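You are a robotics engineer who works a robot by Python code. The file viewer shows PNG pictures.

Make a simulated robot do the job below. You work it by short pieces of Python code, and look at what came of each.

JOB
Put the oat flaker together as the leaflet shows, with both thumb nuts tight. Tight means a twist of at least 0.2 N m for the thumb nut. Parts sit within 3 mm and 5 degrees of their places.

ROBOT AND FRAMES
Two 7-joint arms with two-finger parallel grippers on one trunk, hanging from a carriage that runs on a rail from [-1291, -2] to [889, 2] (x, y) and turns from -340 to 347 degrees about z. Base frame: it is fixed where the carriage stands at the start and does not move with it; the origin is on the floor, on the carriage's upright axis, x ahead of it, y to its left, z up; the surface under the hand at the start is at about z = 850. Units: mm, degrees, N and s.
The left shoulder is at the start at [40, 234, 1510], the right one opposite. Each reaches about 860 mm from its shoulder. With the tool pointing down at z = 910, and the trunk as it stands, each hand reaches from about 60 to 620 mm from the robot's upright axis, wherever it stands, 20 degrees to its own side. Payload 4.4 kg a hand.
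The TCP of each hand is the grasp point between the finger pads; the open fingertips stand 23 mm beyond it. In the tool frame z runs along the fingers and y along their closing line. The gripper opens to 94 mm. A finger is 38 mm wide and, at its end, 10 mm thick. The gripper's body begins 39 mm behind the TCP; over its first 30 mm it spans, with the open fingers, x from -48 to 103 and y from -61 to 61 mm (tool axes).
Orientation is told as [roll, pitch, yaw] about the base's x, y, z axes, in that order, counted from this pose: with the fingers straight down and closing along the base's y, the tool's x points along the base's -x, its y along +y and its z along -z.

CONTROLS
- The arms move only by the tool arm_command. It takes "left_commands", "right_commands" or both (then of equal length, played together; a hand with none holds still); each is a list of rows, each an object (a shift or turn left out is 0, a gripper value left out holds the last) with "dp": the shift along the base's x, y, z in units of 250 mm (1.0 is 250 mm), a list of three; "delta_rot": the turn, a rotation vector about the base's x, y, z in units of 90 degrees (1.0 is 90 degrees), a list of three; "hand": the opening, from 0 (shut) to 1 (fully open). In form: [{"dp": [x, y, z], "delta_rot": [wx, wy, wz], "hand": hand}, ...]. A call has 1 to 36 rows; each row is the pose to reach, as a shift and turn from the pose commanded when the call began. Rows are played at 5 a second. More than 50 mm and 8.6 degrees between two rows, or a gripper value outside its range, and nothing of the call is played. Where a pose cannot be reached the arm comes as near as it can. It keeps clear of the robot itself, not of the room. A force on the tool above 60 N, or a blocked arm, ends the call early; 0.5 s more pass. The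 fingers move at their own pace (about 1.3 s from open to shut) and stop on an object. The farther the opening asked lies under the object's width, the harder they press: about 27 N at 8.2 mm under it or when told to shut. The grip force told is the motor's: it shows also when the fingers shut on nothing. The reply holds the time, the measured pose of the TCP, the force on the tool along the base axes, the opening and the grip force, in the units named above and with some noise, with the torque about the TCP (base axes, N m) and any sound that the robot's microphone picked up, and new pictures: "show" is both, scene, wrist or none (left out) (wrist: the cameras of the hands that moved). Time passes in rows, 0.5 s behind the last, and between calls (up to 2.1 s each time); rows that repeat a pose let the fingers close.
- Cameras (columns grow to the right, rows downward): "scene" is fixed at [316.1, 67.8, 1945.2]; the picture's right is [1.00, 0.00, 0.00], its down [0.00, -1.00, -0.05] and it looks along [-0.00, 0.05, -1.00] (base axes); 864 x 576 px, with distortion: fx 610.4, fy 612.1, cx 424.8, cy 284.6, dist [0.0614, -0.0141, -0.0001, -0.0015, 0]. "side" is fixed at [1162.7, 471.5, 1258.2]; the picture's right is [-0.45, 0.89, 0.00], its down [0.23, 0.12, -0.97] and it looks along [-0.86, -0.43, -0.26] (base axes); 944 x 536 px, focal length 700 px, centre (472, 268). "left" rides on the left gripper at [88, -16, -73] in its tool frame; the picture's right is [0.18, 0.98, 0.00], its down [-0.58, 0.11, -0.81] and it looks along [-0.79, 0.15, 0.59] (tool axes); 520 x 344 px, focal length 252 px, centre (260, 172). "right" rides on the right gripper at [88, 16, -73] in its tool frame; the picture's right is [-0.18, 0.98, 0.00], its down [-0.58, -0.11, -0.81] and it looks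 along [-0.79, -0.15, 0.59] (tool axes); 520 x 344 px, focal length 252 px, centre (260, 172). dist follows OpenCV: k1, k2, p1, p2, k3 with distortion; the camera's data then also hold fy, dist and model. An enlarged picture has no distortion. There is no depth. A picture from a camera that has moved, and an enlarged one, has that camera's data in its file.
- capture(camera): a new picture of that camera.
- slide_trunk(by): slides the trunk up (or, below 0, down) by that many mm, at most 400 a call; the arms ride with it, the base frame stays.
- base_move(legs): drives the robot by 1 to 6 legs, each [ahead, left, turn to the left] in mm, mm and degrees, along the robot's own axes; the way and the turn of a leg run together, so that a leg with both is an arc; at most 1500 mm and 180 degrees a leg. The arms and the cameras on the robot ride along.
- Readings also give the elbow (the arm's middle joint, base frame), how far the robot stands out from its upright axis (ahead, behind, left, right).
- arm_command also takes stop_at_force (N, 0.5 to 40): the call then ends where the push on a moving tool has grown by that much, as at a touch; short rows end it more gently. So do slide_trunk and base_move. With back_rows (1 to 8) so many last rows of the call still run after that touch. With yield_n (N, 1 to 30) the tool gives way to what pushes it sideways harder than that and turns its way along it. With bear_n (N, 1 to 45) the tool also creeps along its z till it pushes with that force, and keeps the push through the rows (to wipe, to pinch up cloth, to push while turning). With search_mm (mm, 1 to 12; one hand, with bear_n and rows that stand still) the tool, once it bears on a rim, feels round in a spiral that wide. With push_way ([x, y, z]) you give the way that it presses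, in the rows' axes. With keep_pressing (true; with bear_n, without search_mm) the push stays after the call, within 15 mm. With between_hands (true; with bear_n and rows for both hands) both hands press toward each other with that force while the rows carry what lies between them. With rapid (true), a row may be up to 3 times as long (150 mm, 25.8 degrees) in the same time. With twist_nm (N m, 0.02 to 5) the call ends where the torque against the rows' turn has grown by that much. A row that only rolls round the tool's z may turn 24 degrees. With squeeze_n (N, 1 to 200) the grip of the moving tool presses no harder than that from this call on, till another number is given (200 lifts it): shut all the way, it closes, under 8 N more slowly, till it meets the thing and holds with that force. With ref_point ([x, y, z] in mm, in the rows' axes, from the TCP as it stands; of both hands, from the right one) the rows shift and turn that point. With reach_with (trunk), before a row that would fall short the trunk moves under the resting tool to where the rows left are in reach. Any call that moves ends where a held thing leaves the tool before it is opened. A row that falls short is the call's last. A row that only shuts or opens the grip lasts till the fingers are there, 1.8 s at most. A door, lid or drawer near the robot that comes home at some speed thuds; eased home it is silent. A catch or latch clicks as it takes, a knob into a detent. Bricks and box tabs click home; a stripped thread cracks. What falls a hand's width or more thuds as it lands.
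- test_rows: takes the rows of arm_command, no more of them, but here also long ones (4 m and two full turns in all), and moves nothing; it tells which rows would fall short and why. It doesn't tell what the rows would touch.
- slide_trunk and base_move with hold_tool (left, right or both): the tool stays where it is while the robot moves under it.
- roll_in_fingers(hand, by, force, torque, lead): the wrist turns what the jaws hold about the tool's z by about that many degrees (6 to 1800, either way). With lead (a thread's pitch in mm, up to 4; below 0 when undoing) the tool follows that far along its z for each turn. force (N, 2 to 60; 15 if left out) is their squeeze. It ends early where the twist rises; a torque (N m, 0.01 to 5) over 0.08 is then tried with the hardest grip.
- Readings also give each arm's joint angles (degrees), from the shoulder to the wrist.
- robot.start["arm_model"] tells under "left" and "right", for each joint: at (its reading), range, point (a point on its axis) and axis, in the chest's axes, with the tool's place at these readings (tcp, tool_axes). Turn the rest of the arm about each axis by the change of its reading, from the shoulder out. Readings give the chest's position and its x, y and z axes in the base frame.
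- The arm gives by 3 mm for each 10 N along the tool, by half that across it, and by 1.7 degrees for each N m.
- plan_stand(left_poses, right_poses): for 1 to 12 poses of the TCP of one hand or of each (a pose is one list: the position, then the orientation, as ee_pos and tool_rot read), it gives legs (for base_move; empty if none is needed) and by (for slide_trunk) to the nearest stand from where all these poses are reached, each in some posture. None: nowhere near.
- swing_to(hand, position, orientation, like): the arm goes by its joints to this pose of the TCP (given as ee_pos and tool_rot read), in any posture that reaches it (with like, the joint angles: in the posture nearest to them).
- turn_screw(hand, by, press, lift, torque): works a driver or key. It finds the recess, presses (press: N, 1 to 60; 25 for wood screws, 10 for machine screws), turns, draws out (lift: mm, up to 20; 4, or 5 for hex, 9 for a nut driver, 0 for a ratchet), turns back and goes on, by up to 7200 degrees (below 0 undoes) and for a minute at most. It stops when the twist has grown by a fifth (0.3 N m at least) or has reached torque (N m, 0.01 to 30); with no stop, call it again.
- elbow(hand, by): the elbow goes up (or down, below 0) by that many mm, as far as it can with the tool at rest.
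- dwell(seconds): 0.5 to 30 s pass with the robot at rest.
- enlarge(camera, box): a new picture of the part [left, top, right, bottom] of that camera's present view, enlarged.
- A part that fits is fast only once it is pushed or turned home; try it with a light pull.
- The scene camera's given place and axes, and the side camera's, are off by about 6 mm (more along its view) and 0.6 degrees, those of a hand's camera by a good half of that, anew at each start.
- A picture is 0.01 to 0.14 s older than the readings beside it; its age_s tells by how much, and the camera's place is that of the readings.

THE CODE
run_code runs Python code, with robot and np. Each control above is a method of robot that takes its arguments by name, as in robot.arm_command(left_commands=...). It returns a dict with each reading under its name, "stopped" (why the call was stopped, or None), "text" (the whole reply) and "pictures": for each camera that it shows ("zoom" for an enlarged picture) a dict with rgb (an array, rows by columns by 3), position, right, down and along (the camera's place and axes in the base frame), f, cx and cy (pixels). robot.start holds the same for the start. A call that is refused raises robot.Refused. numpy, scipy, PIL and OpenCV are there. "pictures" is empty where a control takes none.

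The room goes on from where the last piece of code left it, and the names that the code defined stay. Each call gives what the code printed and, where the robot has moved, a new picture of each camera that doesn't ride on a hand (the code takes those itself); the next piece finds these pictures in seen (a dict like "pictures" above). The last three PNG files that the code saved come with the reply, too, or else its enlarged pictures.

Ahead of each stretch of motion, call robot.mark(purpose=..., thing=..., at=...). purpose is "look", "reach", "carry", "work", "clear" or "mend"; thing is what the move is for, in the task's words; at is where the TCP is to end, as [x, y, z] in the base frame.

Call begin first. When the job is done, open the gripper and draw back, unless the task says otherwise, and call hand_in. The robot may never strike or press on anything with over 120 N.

Request:
begin()

```text
The code runs in /workdir/runs/start0.
t: 0.0
left_ee_pos: [553.1, 250.5, 1185.3]
left_tool_rot: [0.0, -0.1, 0.0]
left_contact_force: [-1.1, 0.4, 0.5]
left_ft_torque: [0.01, 0.01, 0.0]
left_gripper_width: 93.9
left_gripper_force: 0.1
left_joint angles: [47.9, 36.8, -51.4, 90.8, 57.2, -99.0, 39.9]
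left_elbow: [286.5, 438.2, 1313.8]
right_ee_pos: [589.3, -195.0, 1211.1]
right_tool_rot: [0.0, 0.1, 0.0]
right_contact_force: [0.5, -0.3, 0.2]
right_ft_torque: [0.0, -0.05, -0.01]
right_gripper_width: 94.2
right_gripper_force: 0.0
right_joint angles: [42.8, 15.3, -27.5, 82.7, 32.3, -114.7, 26.8]
right_elbow: [306.5, -320.5, 1260.5]
trunk travel left (down, up): [-727.0, 43.0]
robot x, y, heading: [-2.9, -1.2, -0.0]
stands out: [643.0, 94.0, 524.0, 396.0]
chest position: [0.0, -0.1, 1508.7]
chest axes: [[1.0, 0.0, 0.0], [0.0, 1.0, 0.0], [0.0, 0.0, 1.0]]
at 0 s; pictures: scene, side
```

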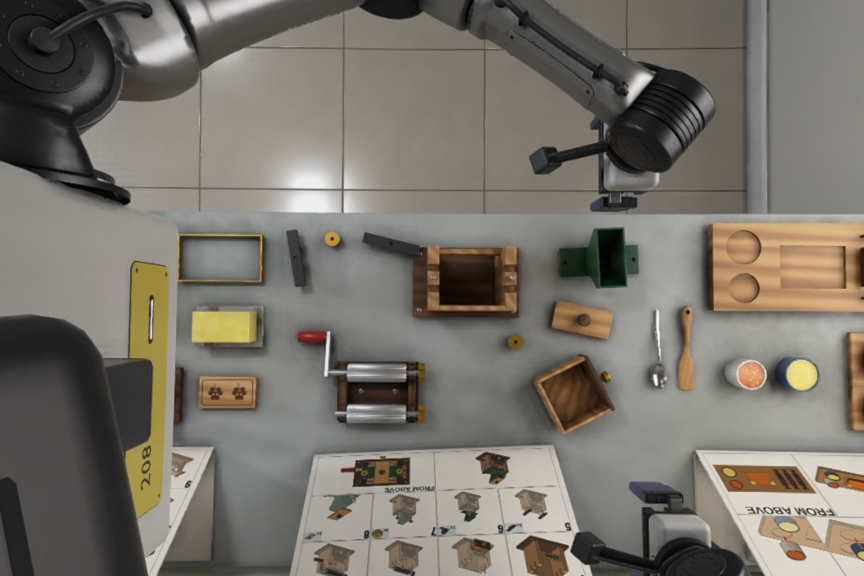

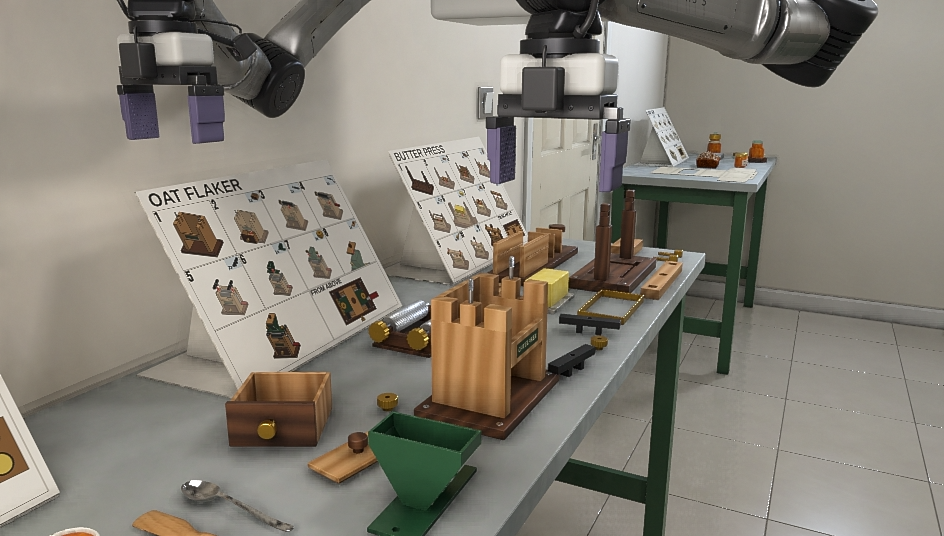

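```python
from PIL import Image
import cv2
def save(p,name):
    Image.fromarray(np.asarray(p['rgb']).astype(np.uint8)).save(name)
print(robot.start.keys())
print(robot.start['arm_model'])
r=robot.enlarge(camera='side',box=[130,160,410,390]); print(r['text']); save(r['pictures']['zoom'],'a.png'); print(r['pictures']['zoom']['rgb'].shape)
r=robot.enlarge(camera='scene',box=[285,440,600,576]); save(r['pictures']['zoom'],'b.png')
r=robot.enlarge(camera='scene',box=[280,210,660,450]); save(r['pictures']['zoom'],'c.png')
```

```text
dict_keys(['stopped', 'text', 't', 'left_ee_pos', 'left_tool_rot', 'left_contact_force', 'left_ft_torque', 'left_gripper_width', 'left_gripper_force', 'left_joint angles', 'left_elbow', 'right_ee_pos', 'right_tool_rot', 'right_contact_force', 'right_ft_torque', 'right_gripper_width', 'right_gripper_force', 'right_joint angles', 'right_elbow', 'trunk travel left (down, up)', 'robot x, y, heading', 'stands out', 'chest position', 'chest axes', 'pictures', 'arm_model'])
{'left': {'at': [47.87, 36.82, -51.37, 90.79, 57.22, -98.98, 39.89], 'range': [[-66.0, 170.0], [-23.0, 147.0], [-147.0, 147.0], [2.0, 144.0], [-164.0, 164.0], [-115.0, 115.0], [-172.0, 172.0]], 'point': [[40.0, 161.4, 0.0], [40.0, 234.3, 0.0], [106.7, 301.7, -60.3], [286.3, 439.3, -196.4], [384.1, 391.7, -196.9], [551.8, 251.5, -162.3], [551.8, 251.5, -217.3]], 'axis': [[0.0, -1.0, 0.0], [0.6708, 0.0, 0.7416], [-0.5936, -0.5994, 0.537], [-0.2465, -0.4997, -0.8304], [-0.7577, 0.6336, -0.1563], [-0.6415, -0.7672, 0.0002], [0.0, 0.0002, 1.0]], 'slides': [False, False, False, False, False, False, False], 'tcp': [551.8, 251.5, -324.3], 'tool_axes': [[-1.0, 0.0002, 0.0], [0.0002, 1.0, -0.0002], [0.0, -0.0002, -1.0]]}, 'right': {'at': [42.78, 15.27, -27.53, 82.69, 32.31, -114.75, 26.76], 'range':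 [[-66.0, 170.0], [-23.0, 147.0], [-147.0, 147.0], [2.0, 144.0], [-164.0, 164.0], [-115.0, 115.0], [-172.0, 172.0]], 'point': [[40.0, -161.4, 0.0], [40.0, -234.4, 0.0], [113.6, -263.9, -79.5], [308.3, -319.0, -249.1], [410.2, -286.4, -229.5], [589.7, -195.9, -136.9], [589.7, -195.9, -191.9]], 'axis': [[0.0, -1.0, 0.0], [-0.734, 0.0, -0.6791], [0.6552, -0.2634, -0.7081], [0.1807, -0.8554, 0.4854], [0.811, 0.4088, 0.4186], [0.4502, -0.8929, 0.0], [0.0, 0.0, -1.0]], 'slides': [False, False, False, False, False, False, False], 'tcp': [589.7, -195.9, -298.9], 'tool_axes': [[-1.0, 0.0001, 0.0], [0.0001, 1.0, 0.0], [0.0, 0.0, -1.0]]}}
2.33 times; it has an f, cx and cy of its own
(536, 944, 3)
at 0 s; pictures: a.png, b.png, c.png
```

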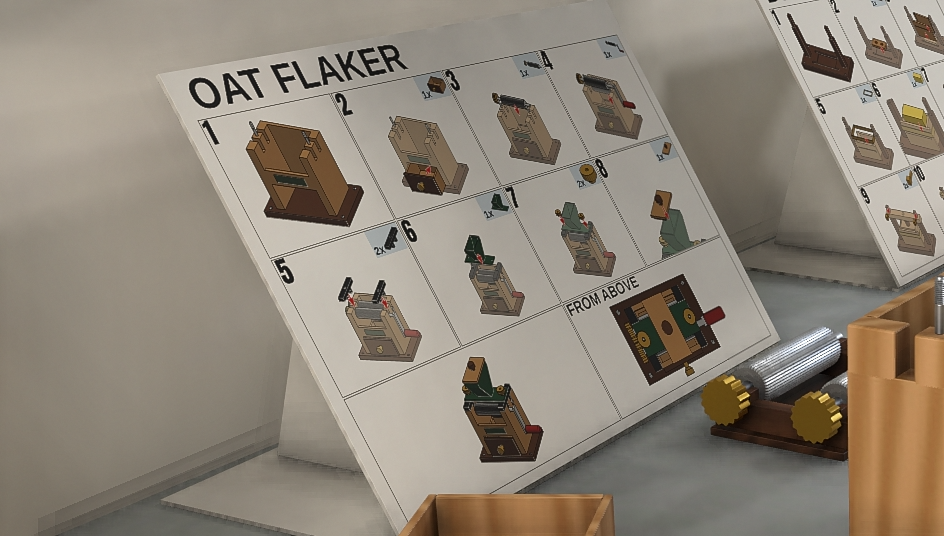

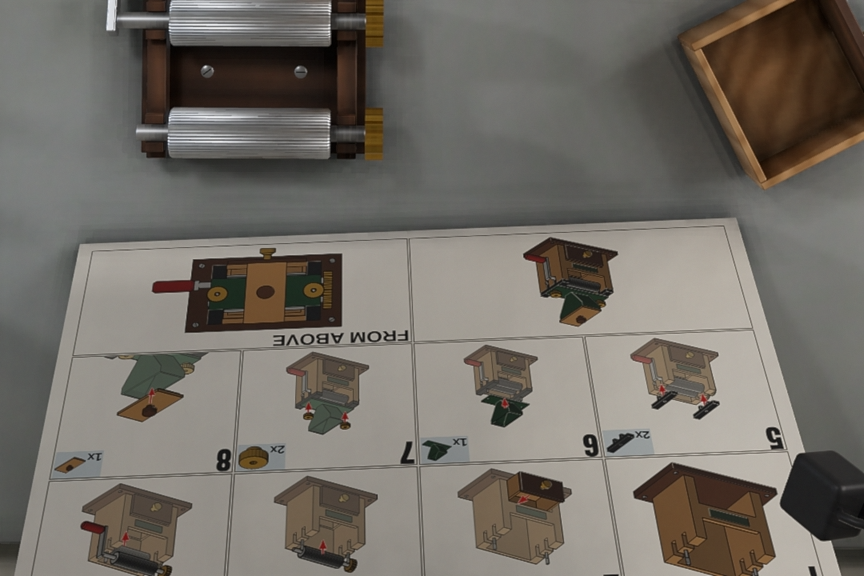

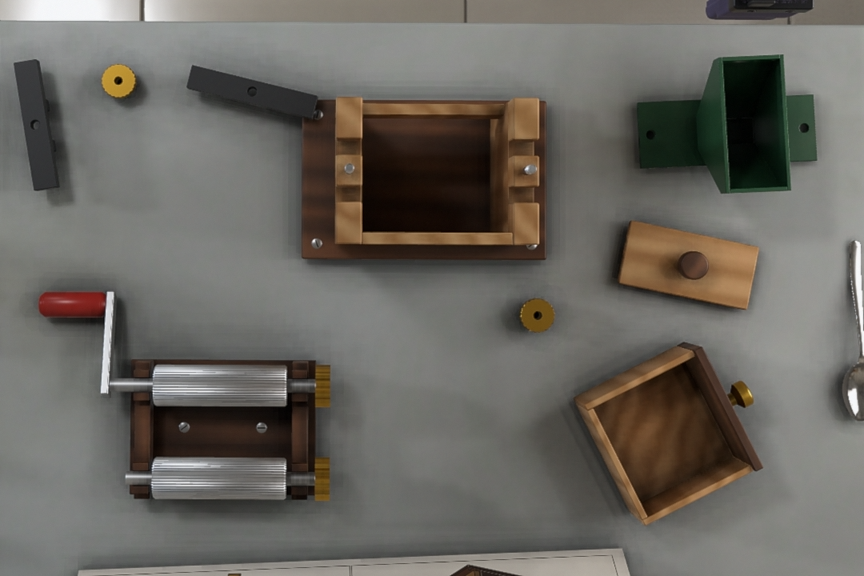

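```python
def zoom(cam,box,name=None,rot=False):
    r=robot.enlarge(camera=cam,box=box); p=r['pictures']['zoom']
    if name:
        im=Image.fromarray(np.asarray(p['rgb']).astype(np.uint8))
        if rot: im=im.rotate(180)
        im.save(name)
    return p
zoom('side',[150,185,290,275],'a.png')
zoom('side',[250,170,390,260],'b.png')
zoom('side',[190,240,330,330],'c.png')
```

```text
at 0 s; pictures: a.png, b.png, c.png
```

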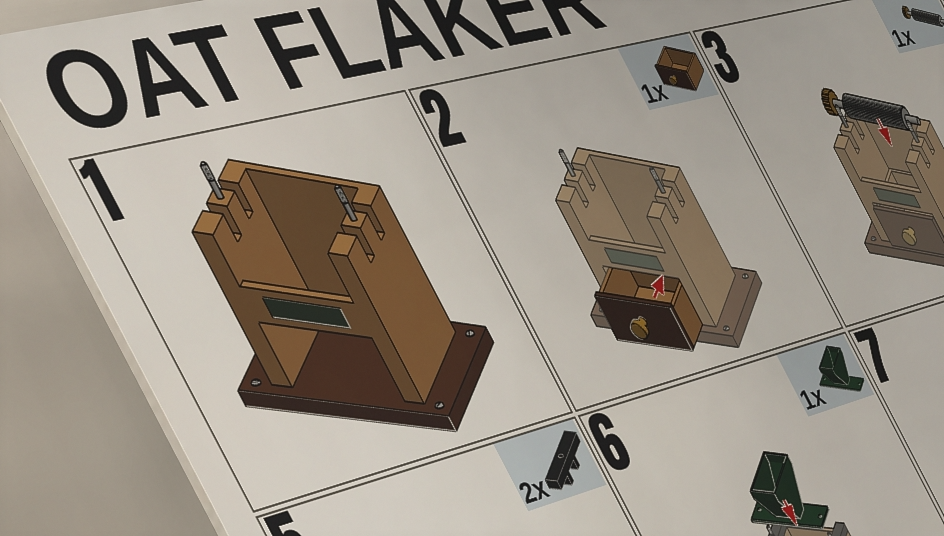

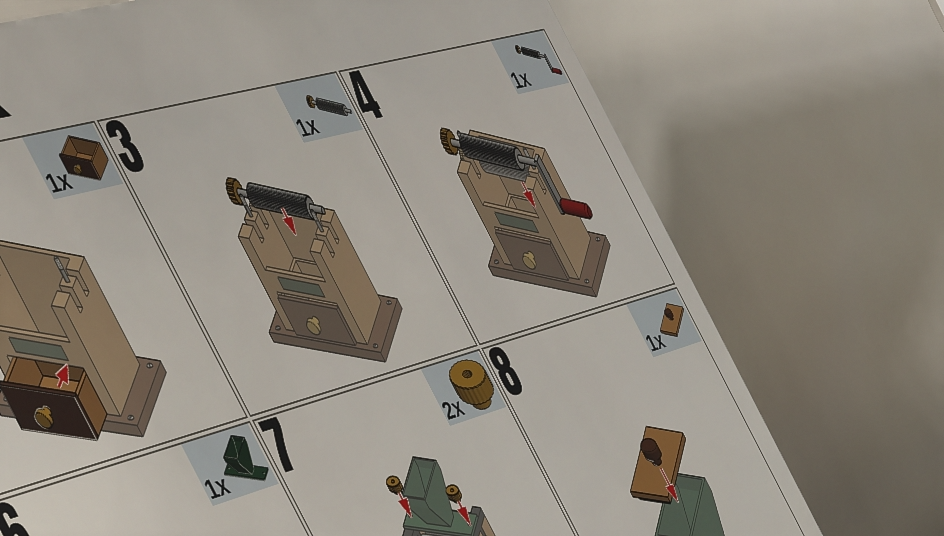

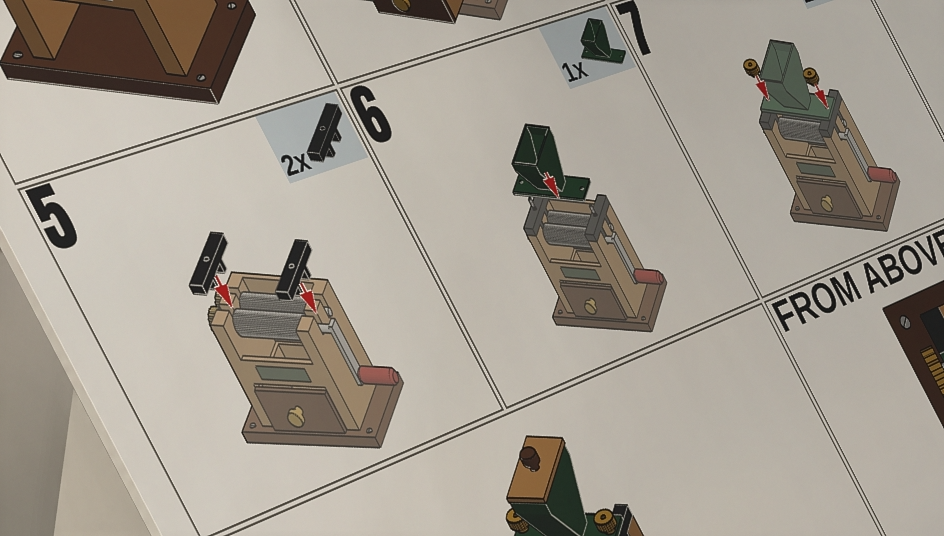

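```python
zoom('scene',[305,445,445,540],'a.png',True)
zoom('scene',[430,440,570,535],'b.png',True)
zoom('scene',[295,486,430,576],'c.png',True)
```

```text
at 0 s; pictures: a.png, b.png, c.png
```

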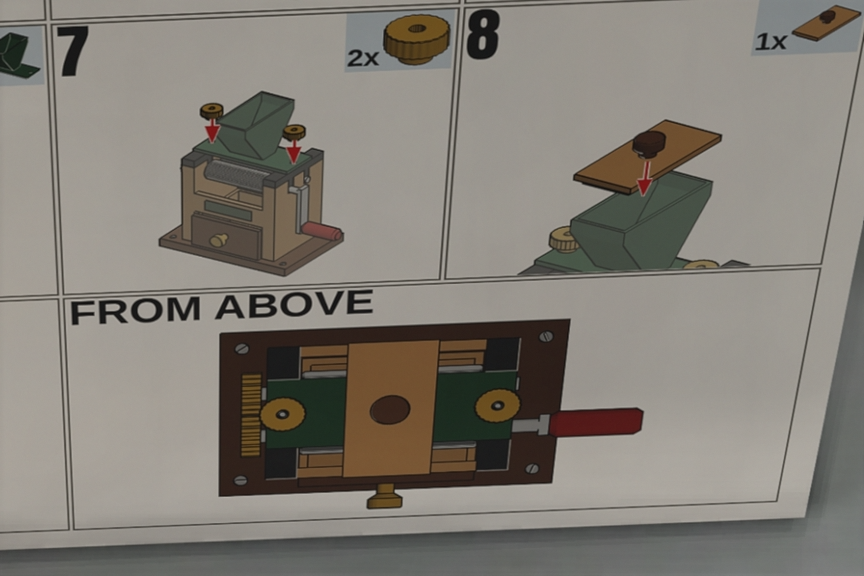

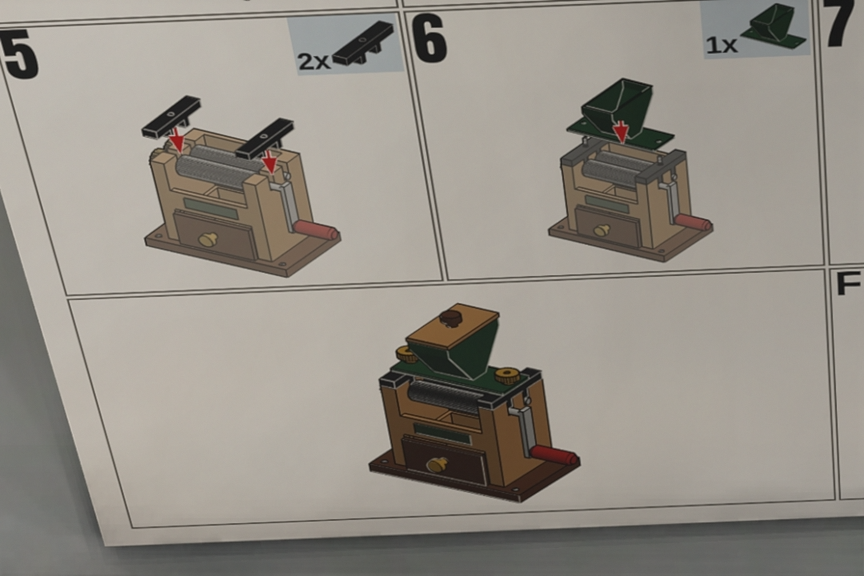

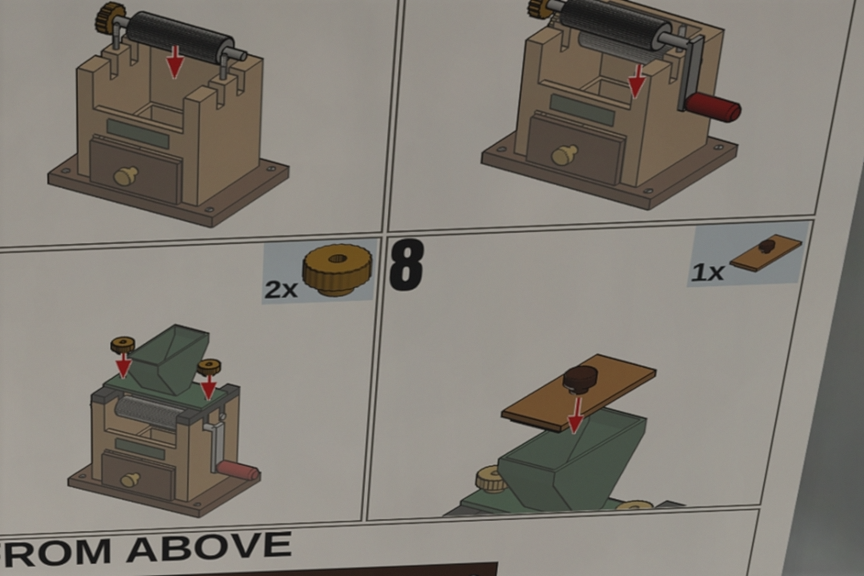

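```python
zoom('side',[400,235,640,445],'a.png')
zoom('side',[215,350,495,536],'b.png')
zoom('side',[350,280,480,370],'c.png')
```

```text
at 0 s; pictures: a.png, b.png, c.png
```

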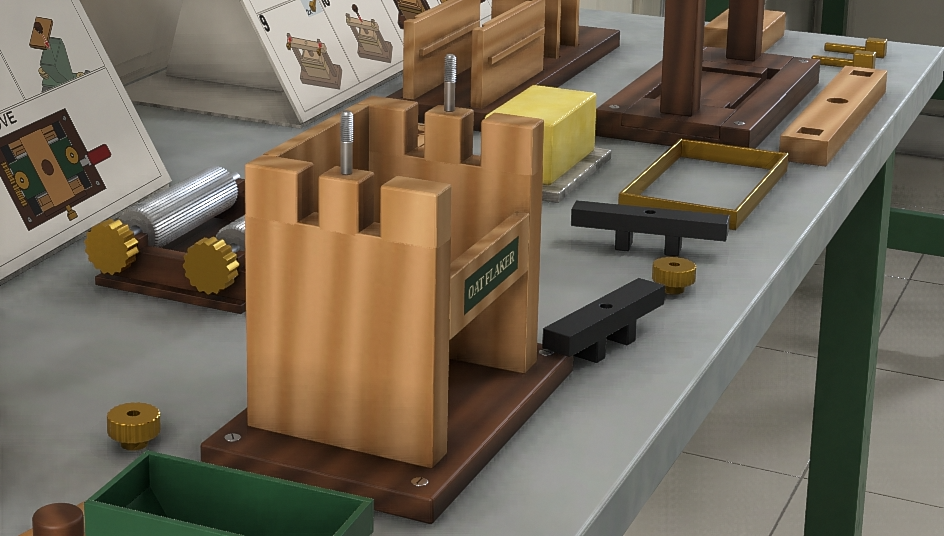

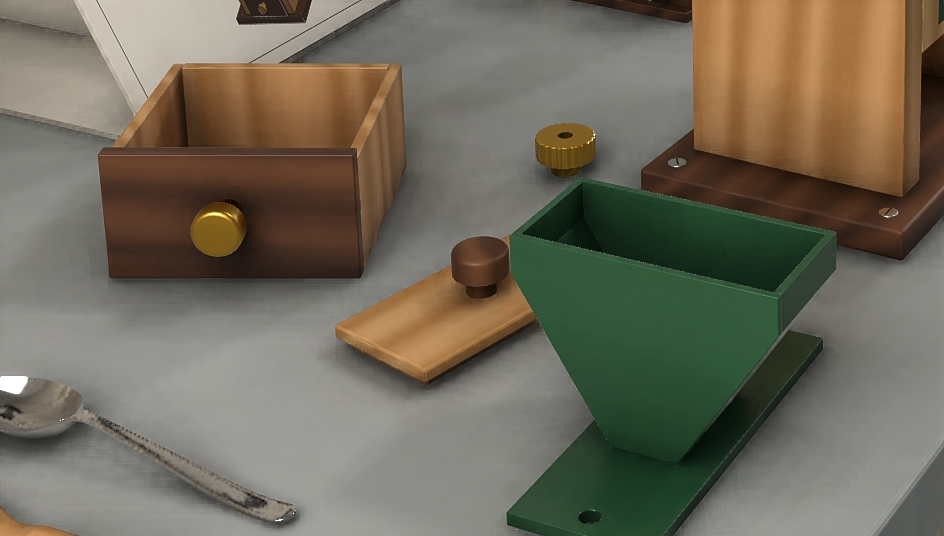

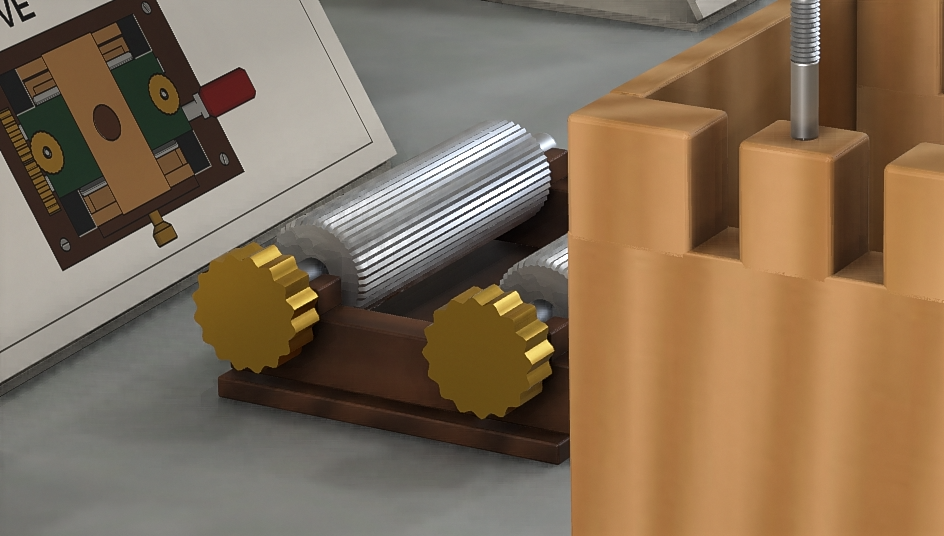

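```python
zoom('scene',[400,228,544,324],'a.png')
zoom('scene',[290,326,440,426],'b.png')
zoom('scene',[278,215,428,315],'c.png')
```

```text
at 0 s; pictures: a.png, b.png, c.png
```

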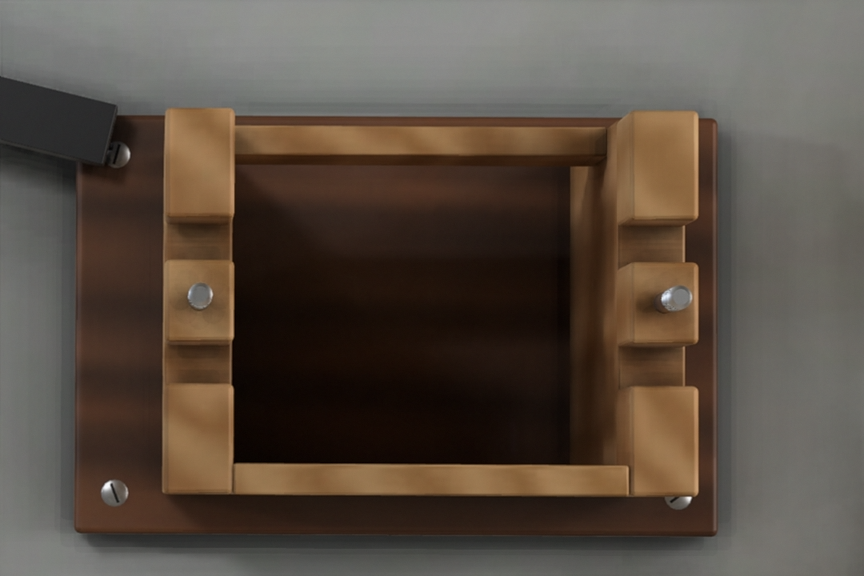

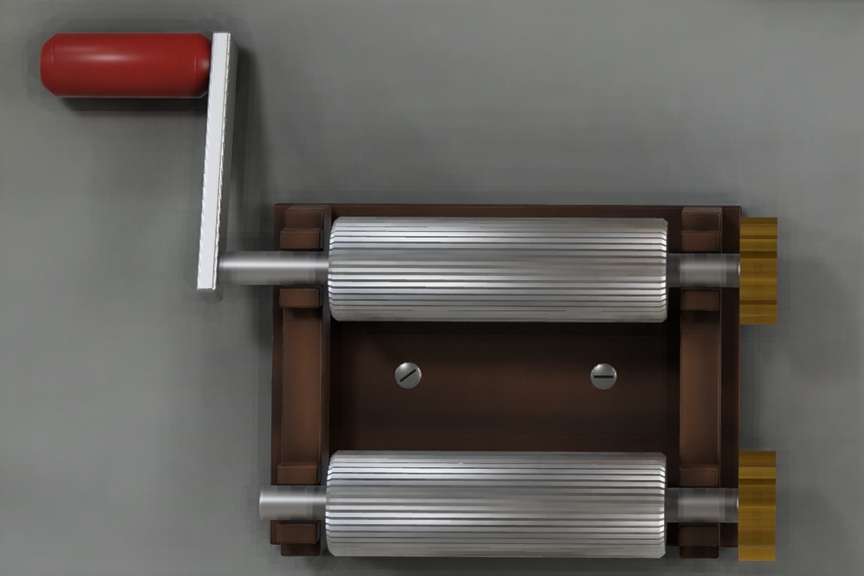

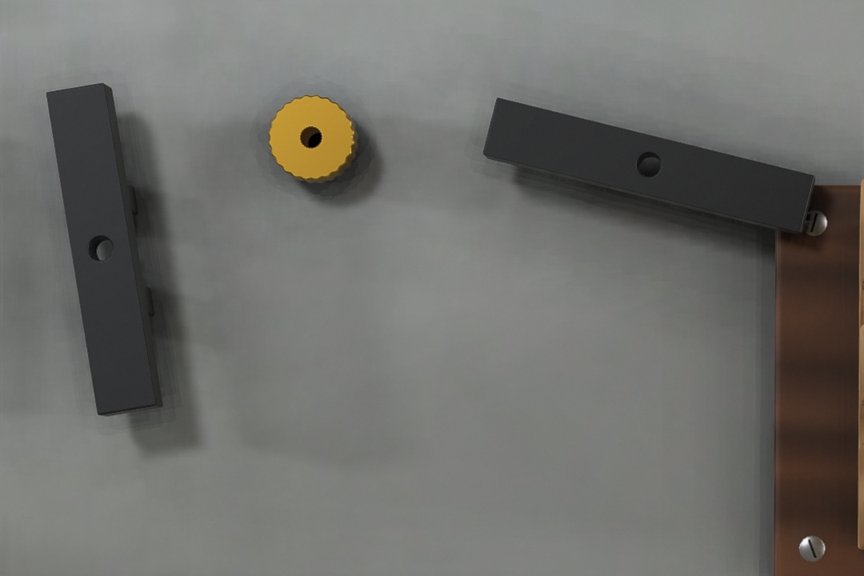

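```python
zoom('scene',[500,216,680,346],'a.png')
zoom('scene',[490,325,655,440],'b.png')
L0=robot.capture(camera='left')['pictures']['left']; R0=robot.capture(camera='right')['pictures']['right']
Image.fromarray(np.vstack([L0['rgb'],R0['rgb']]).astype(np.uint8)).resize((780,1032)).save('c.png')
for p in (L0,R0,robot.start['pictures']['scene'],robot.start['pictures']['side']): print({k:v for k,v in p.items() if k!='rgb'})
```

```text
{'position': array([ 464.1,  235.1, 1257.6]), 'right': array([-1.841e-01,  9.829e-01,  1.000e-04]), 'down': array([0.582 , 0.109 , 0.8059]), 'along': array([ 0.7921,  0.1485, -0.592 ]), 'f': 252.2, 'cx': 260.0, 'cy': 172.0, 'age_s': 0.037}
{'position': array([ 503.1, -178.9, 1284.4]), 'right': array([ 0.1844,  0.9829, -0.0014]), 'down': array([ 0.5808, -0.1079,  0.8069]), 'along': array([ 0.7929, -0.1496, -0.5907]), 'f': 252.2, 'cx': 260.0, 'cy': 172.0, 'age_s': 0.039}
{'position': array([ 316.1,   67.8, 1945.2]), 'right': array([1.    , 0.0012, 0.    ]), 'down': array([ 0.0012, -0.9989, -0.0479]), 'along': array([-1.000e-04,  4.790e-02, -9.989e-01]), 'f': 610.4, 'cx': 424.8, 'cy': 284.6, 'fy': 612.1, 'dist': array([ 0.0614, -0.0141, -0.0001, -0.0015,  0.    ]), 'model': 'radial', 'age_s': 0.05}
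{'position': array([1162.7,  471.5, 1258.2]), 'right': array([-0.4493,  0.8934,  0.    ]), 'down': array([ 0.231 ,  0.1162, -0.966 ]), 'along': array([-0.863 , -0.4341, -0.2585]), 'f': 700.5, 'cx': 472.0, 'cy': 268.0, 'age_s': 0.053}
at 0 s; pictures: a.png, b.png, c.png
```

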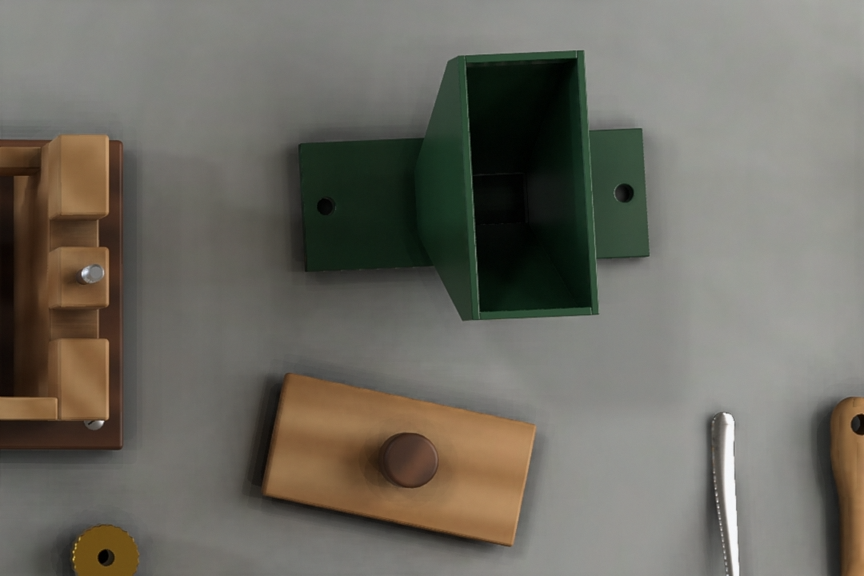

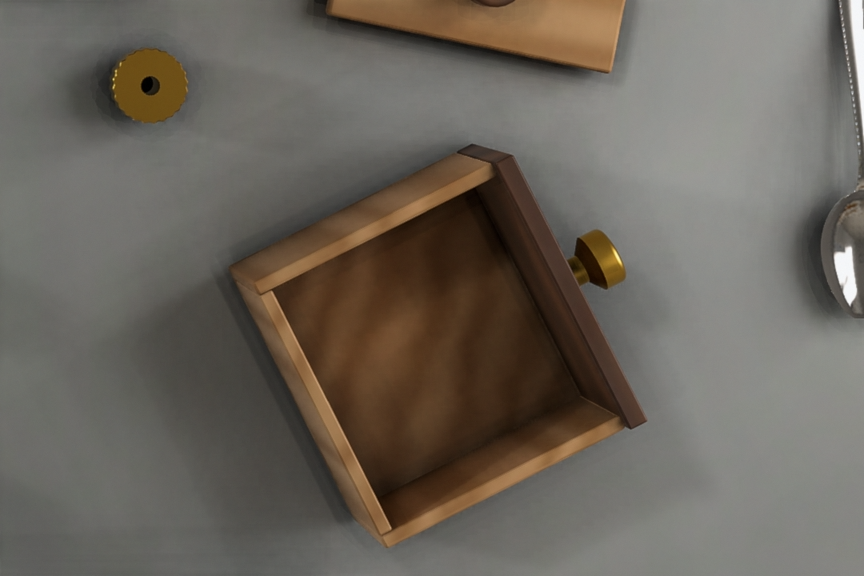

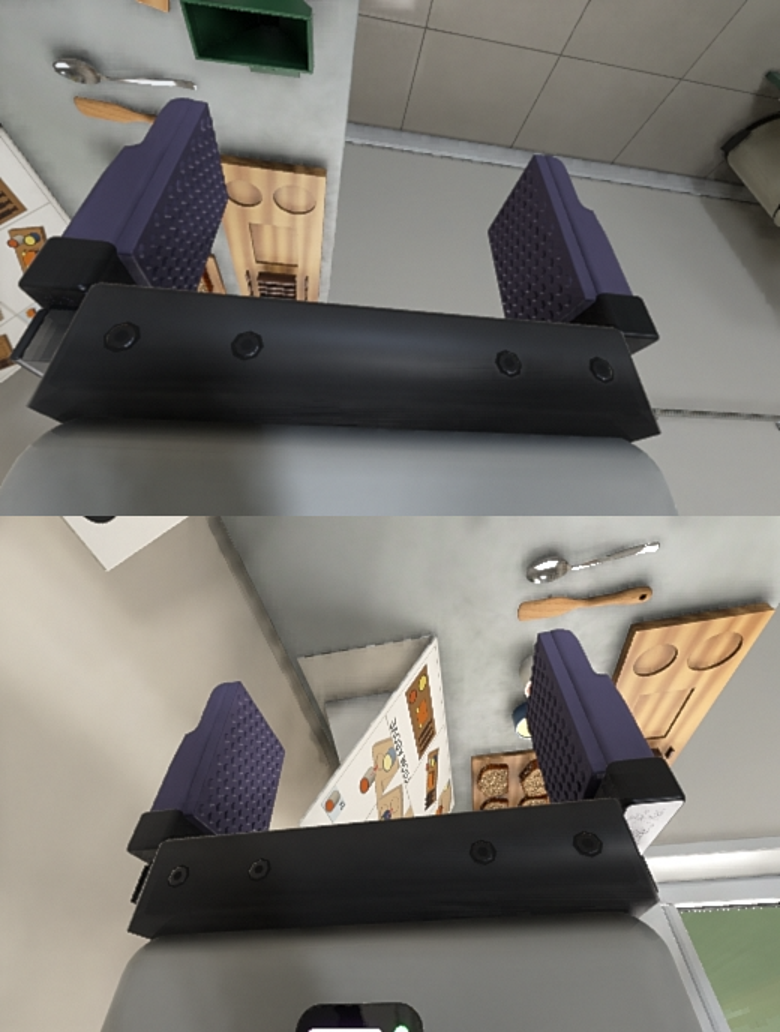

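```python
np.set_printoptions(precision=1,suppress=True)
def ray(p,u,v):
    if 'dist' in p and p.get('dist') is not None:
        K=np.array([[p['f'],0,p['cx']],[0,p.get('fy',p['f']),p['cy']],[0,0,1]])
        x,y=cv2.undistortPoints(np.array([[[u,v]]],float),K,np.array(p['dist']))[0,0]
    else:
        x=(u-p['cx'])/p['f']; y=(v-p['cy'])/p.get('fy',p['f'])
    d=x*np.array(p['right'])+y*np.array(p['down'])+np.array(p['along'])
    return np.array(p['position'],float),d/np.linalg.norm(d)
def proj(p,X):
    d=np.array(X,float)-p['position']; z=d@p['along']
    return np.array([p['cx']+p['f']*(d@p['right'])/z,p['cy']+p.get('fy',p['f'])*(d@p['down'])/z])
def hit(p,u,v,z,ax=2):
    o,d=ray(p,u,v); return o+d*(z-o[ax])/d[ax]
def tri(*obs):
    A=np.zeros((3,3));b=np.zeros(3);rs=[]
    for p,u,v in obs:
        o,d=ray(p,u,v);M=np.eye(3)-np.outer(d,d);A+=M;b+=M@o;rs.append((M,o))
    X=np.linalg.solve(A,b)
    return X,[round(float(np.linalg.norm(M@(X-o))),1) for M,o in rs]
SA=zoom('side',[400,235,640,445]); SB=zoom('side',[215,350,495,536]); SC=zoom('side',[350,280,480,370])
TA=zoom('scene',[400,228,544,324]); TB=zoom('scene',[290,326,440,426]); TC=zoom('scene',[278,215,428,315]); TD=zoom('scene',[500,216,680,346]); TE=zoom('scene',[490,325,655,440])
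print({k:v for k,v in TA.items() if k!='rgb'})
C={'stud+':((SA,347,113),(TA,680,297)),'stud-':((SA,450,55),(TA,200,296)),'scr+-':((SA,233,437),(TA,679,497)),'scr-+':((SA,546,351),(TA,118,154)),
'base++':((SA,432,503),(TA,717,119)),'base+-':((SA,201,446),(TA,717,535)),'top++':((SA,438,196),(TA,698,112)),'top+-':((SA,245,163),(TA,698,495)),'top-w++':((SA,533,125),(TA,234,109)),
'capA hole':((SA,606,306),(TC,649,164)),'capB hole':((SA,650,212),(TC,101,248)),'nutB':((SA,674,261),(TC,311,137)),'nutA':((SB,565,135),(TE,150,85)),
'hop hole+':((SB,590,516),(TD,624,193)),'hop top++':((SB,779,296),(TD,583,50)),'hop top+-':((SB,511,236),(TD,599,314)),'hop top-+':((SB,836,232),(TD,458,56)),'hop top--':((SB,583,178),(TD,471,320)),
'lid knob':((SB,480,248),(TD,410,460)),'lid+-':((SB,335,328),(TD,513,545)),'lid++':((SB,427,370),(TD,536,424)),
'dr f1':((SB,99,154),(TE,647,421)),'dr f2':((SB,357,154),(TE,513,155)),'dr b1':((SB,176,64),(TE,388,547)),'dr b2':((SB,401,65),(TE,256,294)),'dr knob':((SB,217,231),(TE,614,256)),
'gear back':((SC,247,310),(TB,776,506)),'gear front':((SC,481,354),(TB,777,270)),
}
for k,v in C.items(): print(k,*tri(*v))
```

```text
{'position': array([ 316.1,   67.8, 1945.2]), 'right': array([1., 0., 0.]), 'down': array([ 0., -1., -0.]), 'along': array([-0.,  0., -1.]), 'f': 3666.8, 'cx': 148.6, 'cy': 339.4, 'age_s': 0.05}
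stud+ [ 450.9  117.8 1031.7] [5.1, 5.1]
stud- [ 331.   117.6 1032.7] [5.3, 5.3]
scr+- [474.6  68.3 867.3] [5.7, 5.7]
scr-+ [309.3 168.4 868.4] [6.2, 6.2]
base++ [486.5 179.8 864.7] [5.8, 5.8]
base+- [486.2  57.2 865.1] [5.8, 5.8]
top++ [ 459.8  167.8 1001.7] [4.7, 4.7]
top+- [ 459.8   68.5 1002.7] [5.4, 5.4]
top-w++ [ 339.9  167.6 1003.9] [5.1, 5.1]
capA hole [258.7 184.9 879.4] [6.3, 6.3]
capB hole [ 93.  158.6 880. ] [6.7, 6.7]
nutB [155.2 193.5 873.1] [6.5, 6.5]
nutA [478.9  14.2 870. ] [6.3, 6.3]
hop hole+ [689.2 160.5 857.7] [5.2, 5.2]
hop top++ [649.9 208.3 928.7] [4.9, 4.9]
hop top+- [655.2 109.1 928.1] [4.9, 4.9]
hop top-+ [602.9 205.8 928.2] [5.1, 5.1]
hop top-- [607.2 106.8 927.6] [4.8, 4.8]
lid knob [596.4  53.1 881.4] [5.9, 5.9]
lid+- [642.1  19.5 862.4] [5.7, 5.7]
lid++ [651.2  67.9 863.5] [5.3, 5.3]
dr f1 [640.  -95.2 906.3] [5.7, 5.7]
dr f2 [595.   -6.1 906.7] [4.9, 4.9]
dr b1 [ 553.5 -138.1  902.3] [5.8, 5.8]
dr b2 [508.7 -52.8 901.7] [4.3, 4.3]
dr knob [635.6 -42.1 884.1] [5.1, 5.1]
gear back [ 319.6 -108.4  884.5] [6.3, 6.3]
gear front [319.5 -38.4 884.6] [6.1, 6.1]
at 0 s; pictures: 026_zoom.png, 027_zoom.png, 028_zoom.png
```

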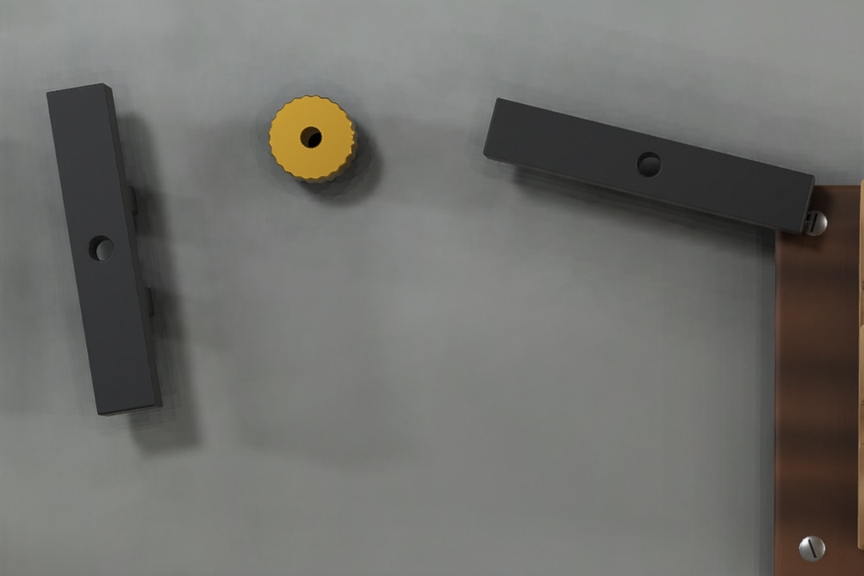

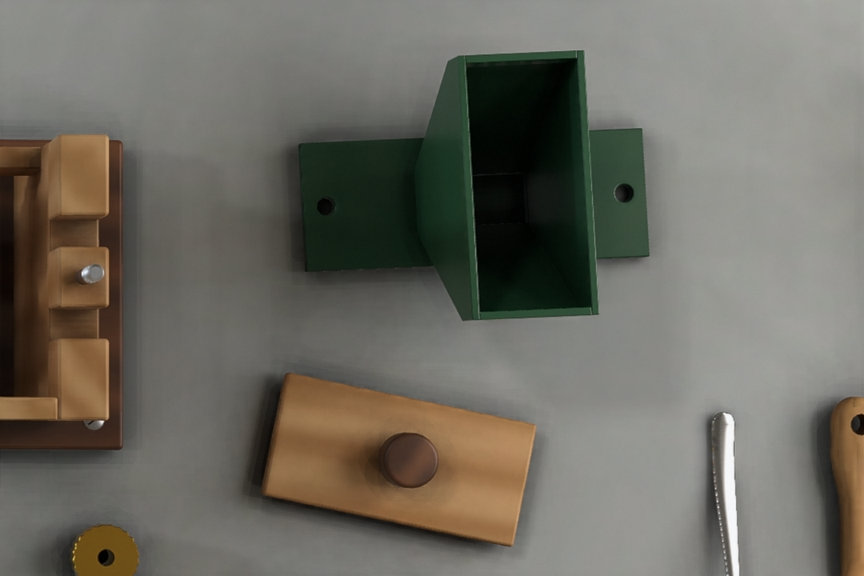

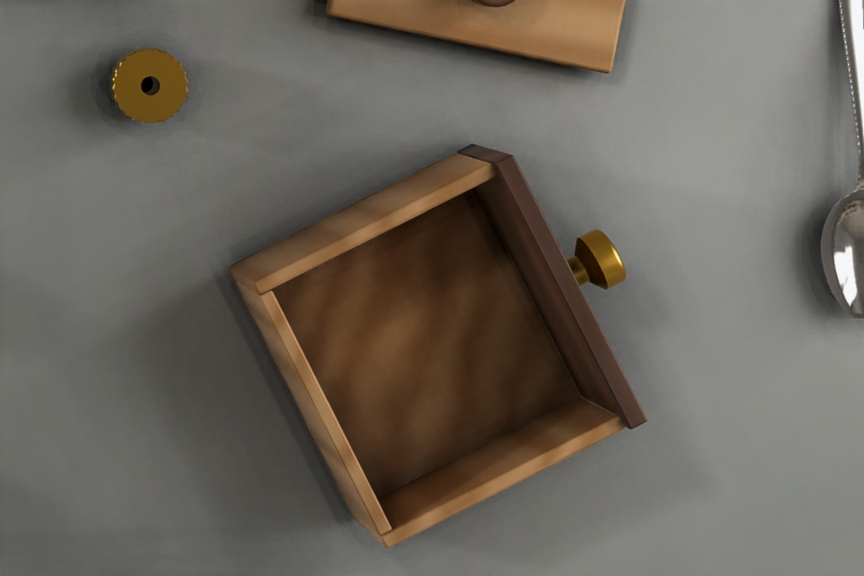

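```python
GL=zoom('side',[470,20,650,200],'a.png'); GR=zoom('side',[100,10,250,150],'b.png'); GT=zoom('scene',[520,100,700,220],'c.png')
```

```text
at 0 s; pictures: a.png, b.png, c.png
```

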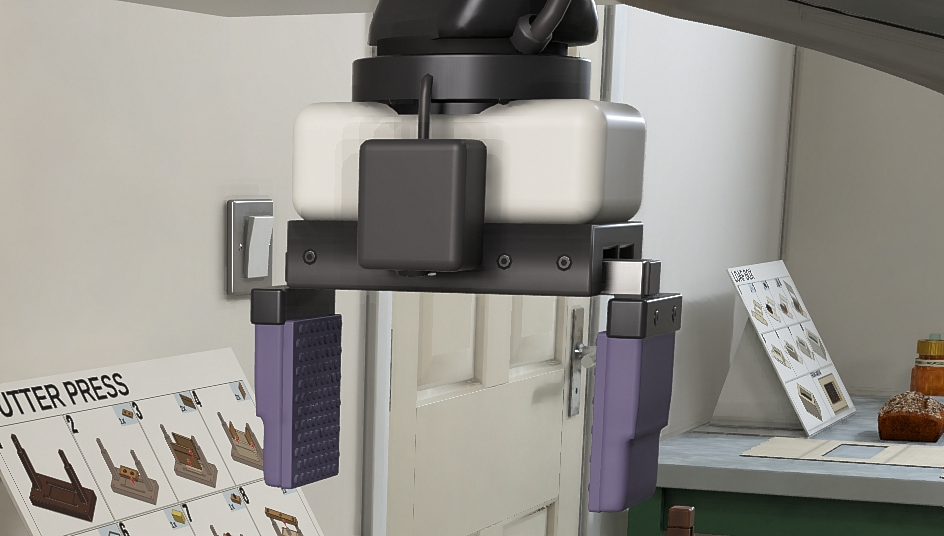

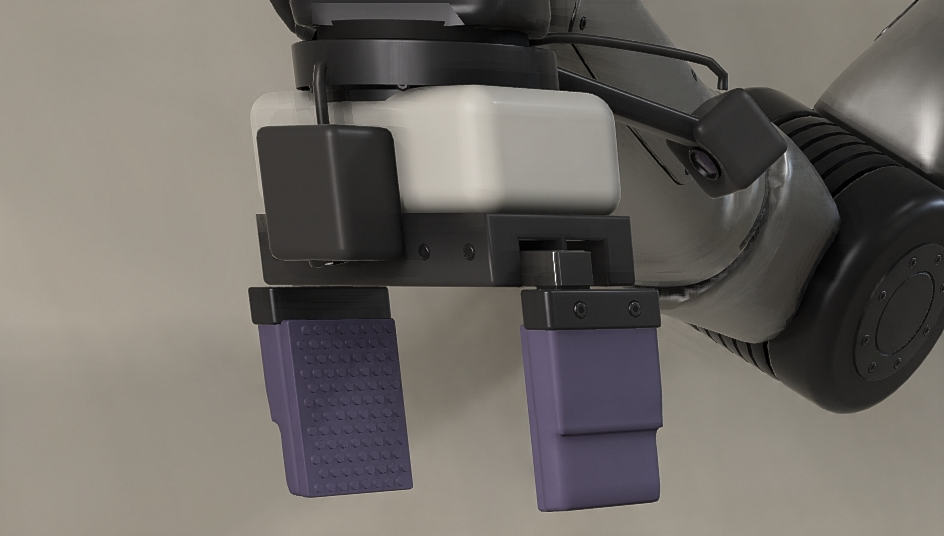

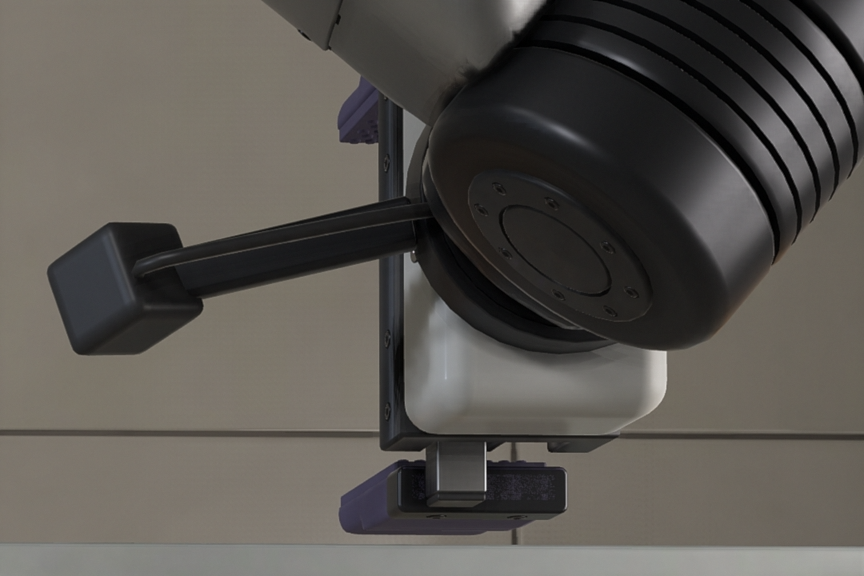

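```python
GT2=zoom('scene',[565,470,724,576],'a.png'); GL2=zoom('side',[478,105,636,195],'b.png'); GT3=zoom('scene',[545,128,689,224],'c.png')
```

```text
at 0 s; pictures: a.png, b.png, c.png
```

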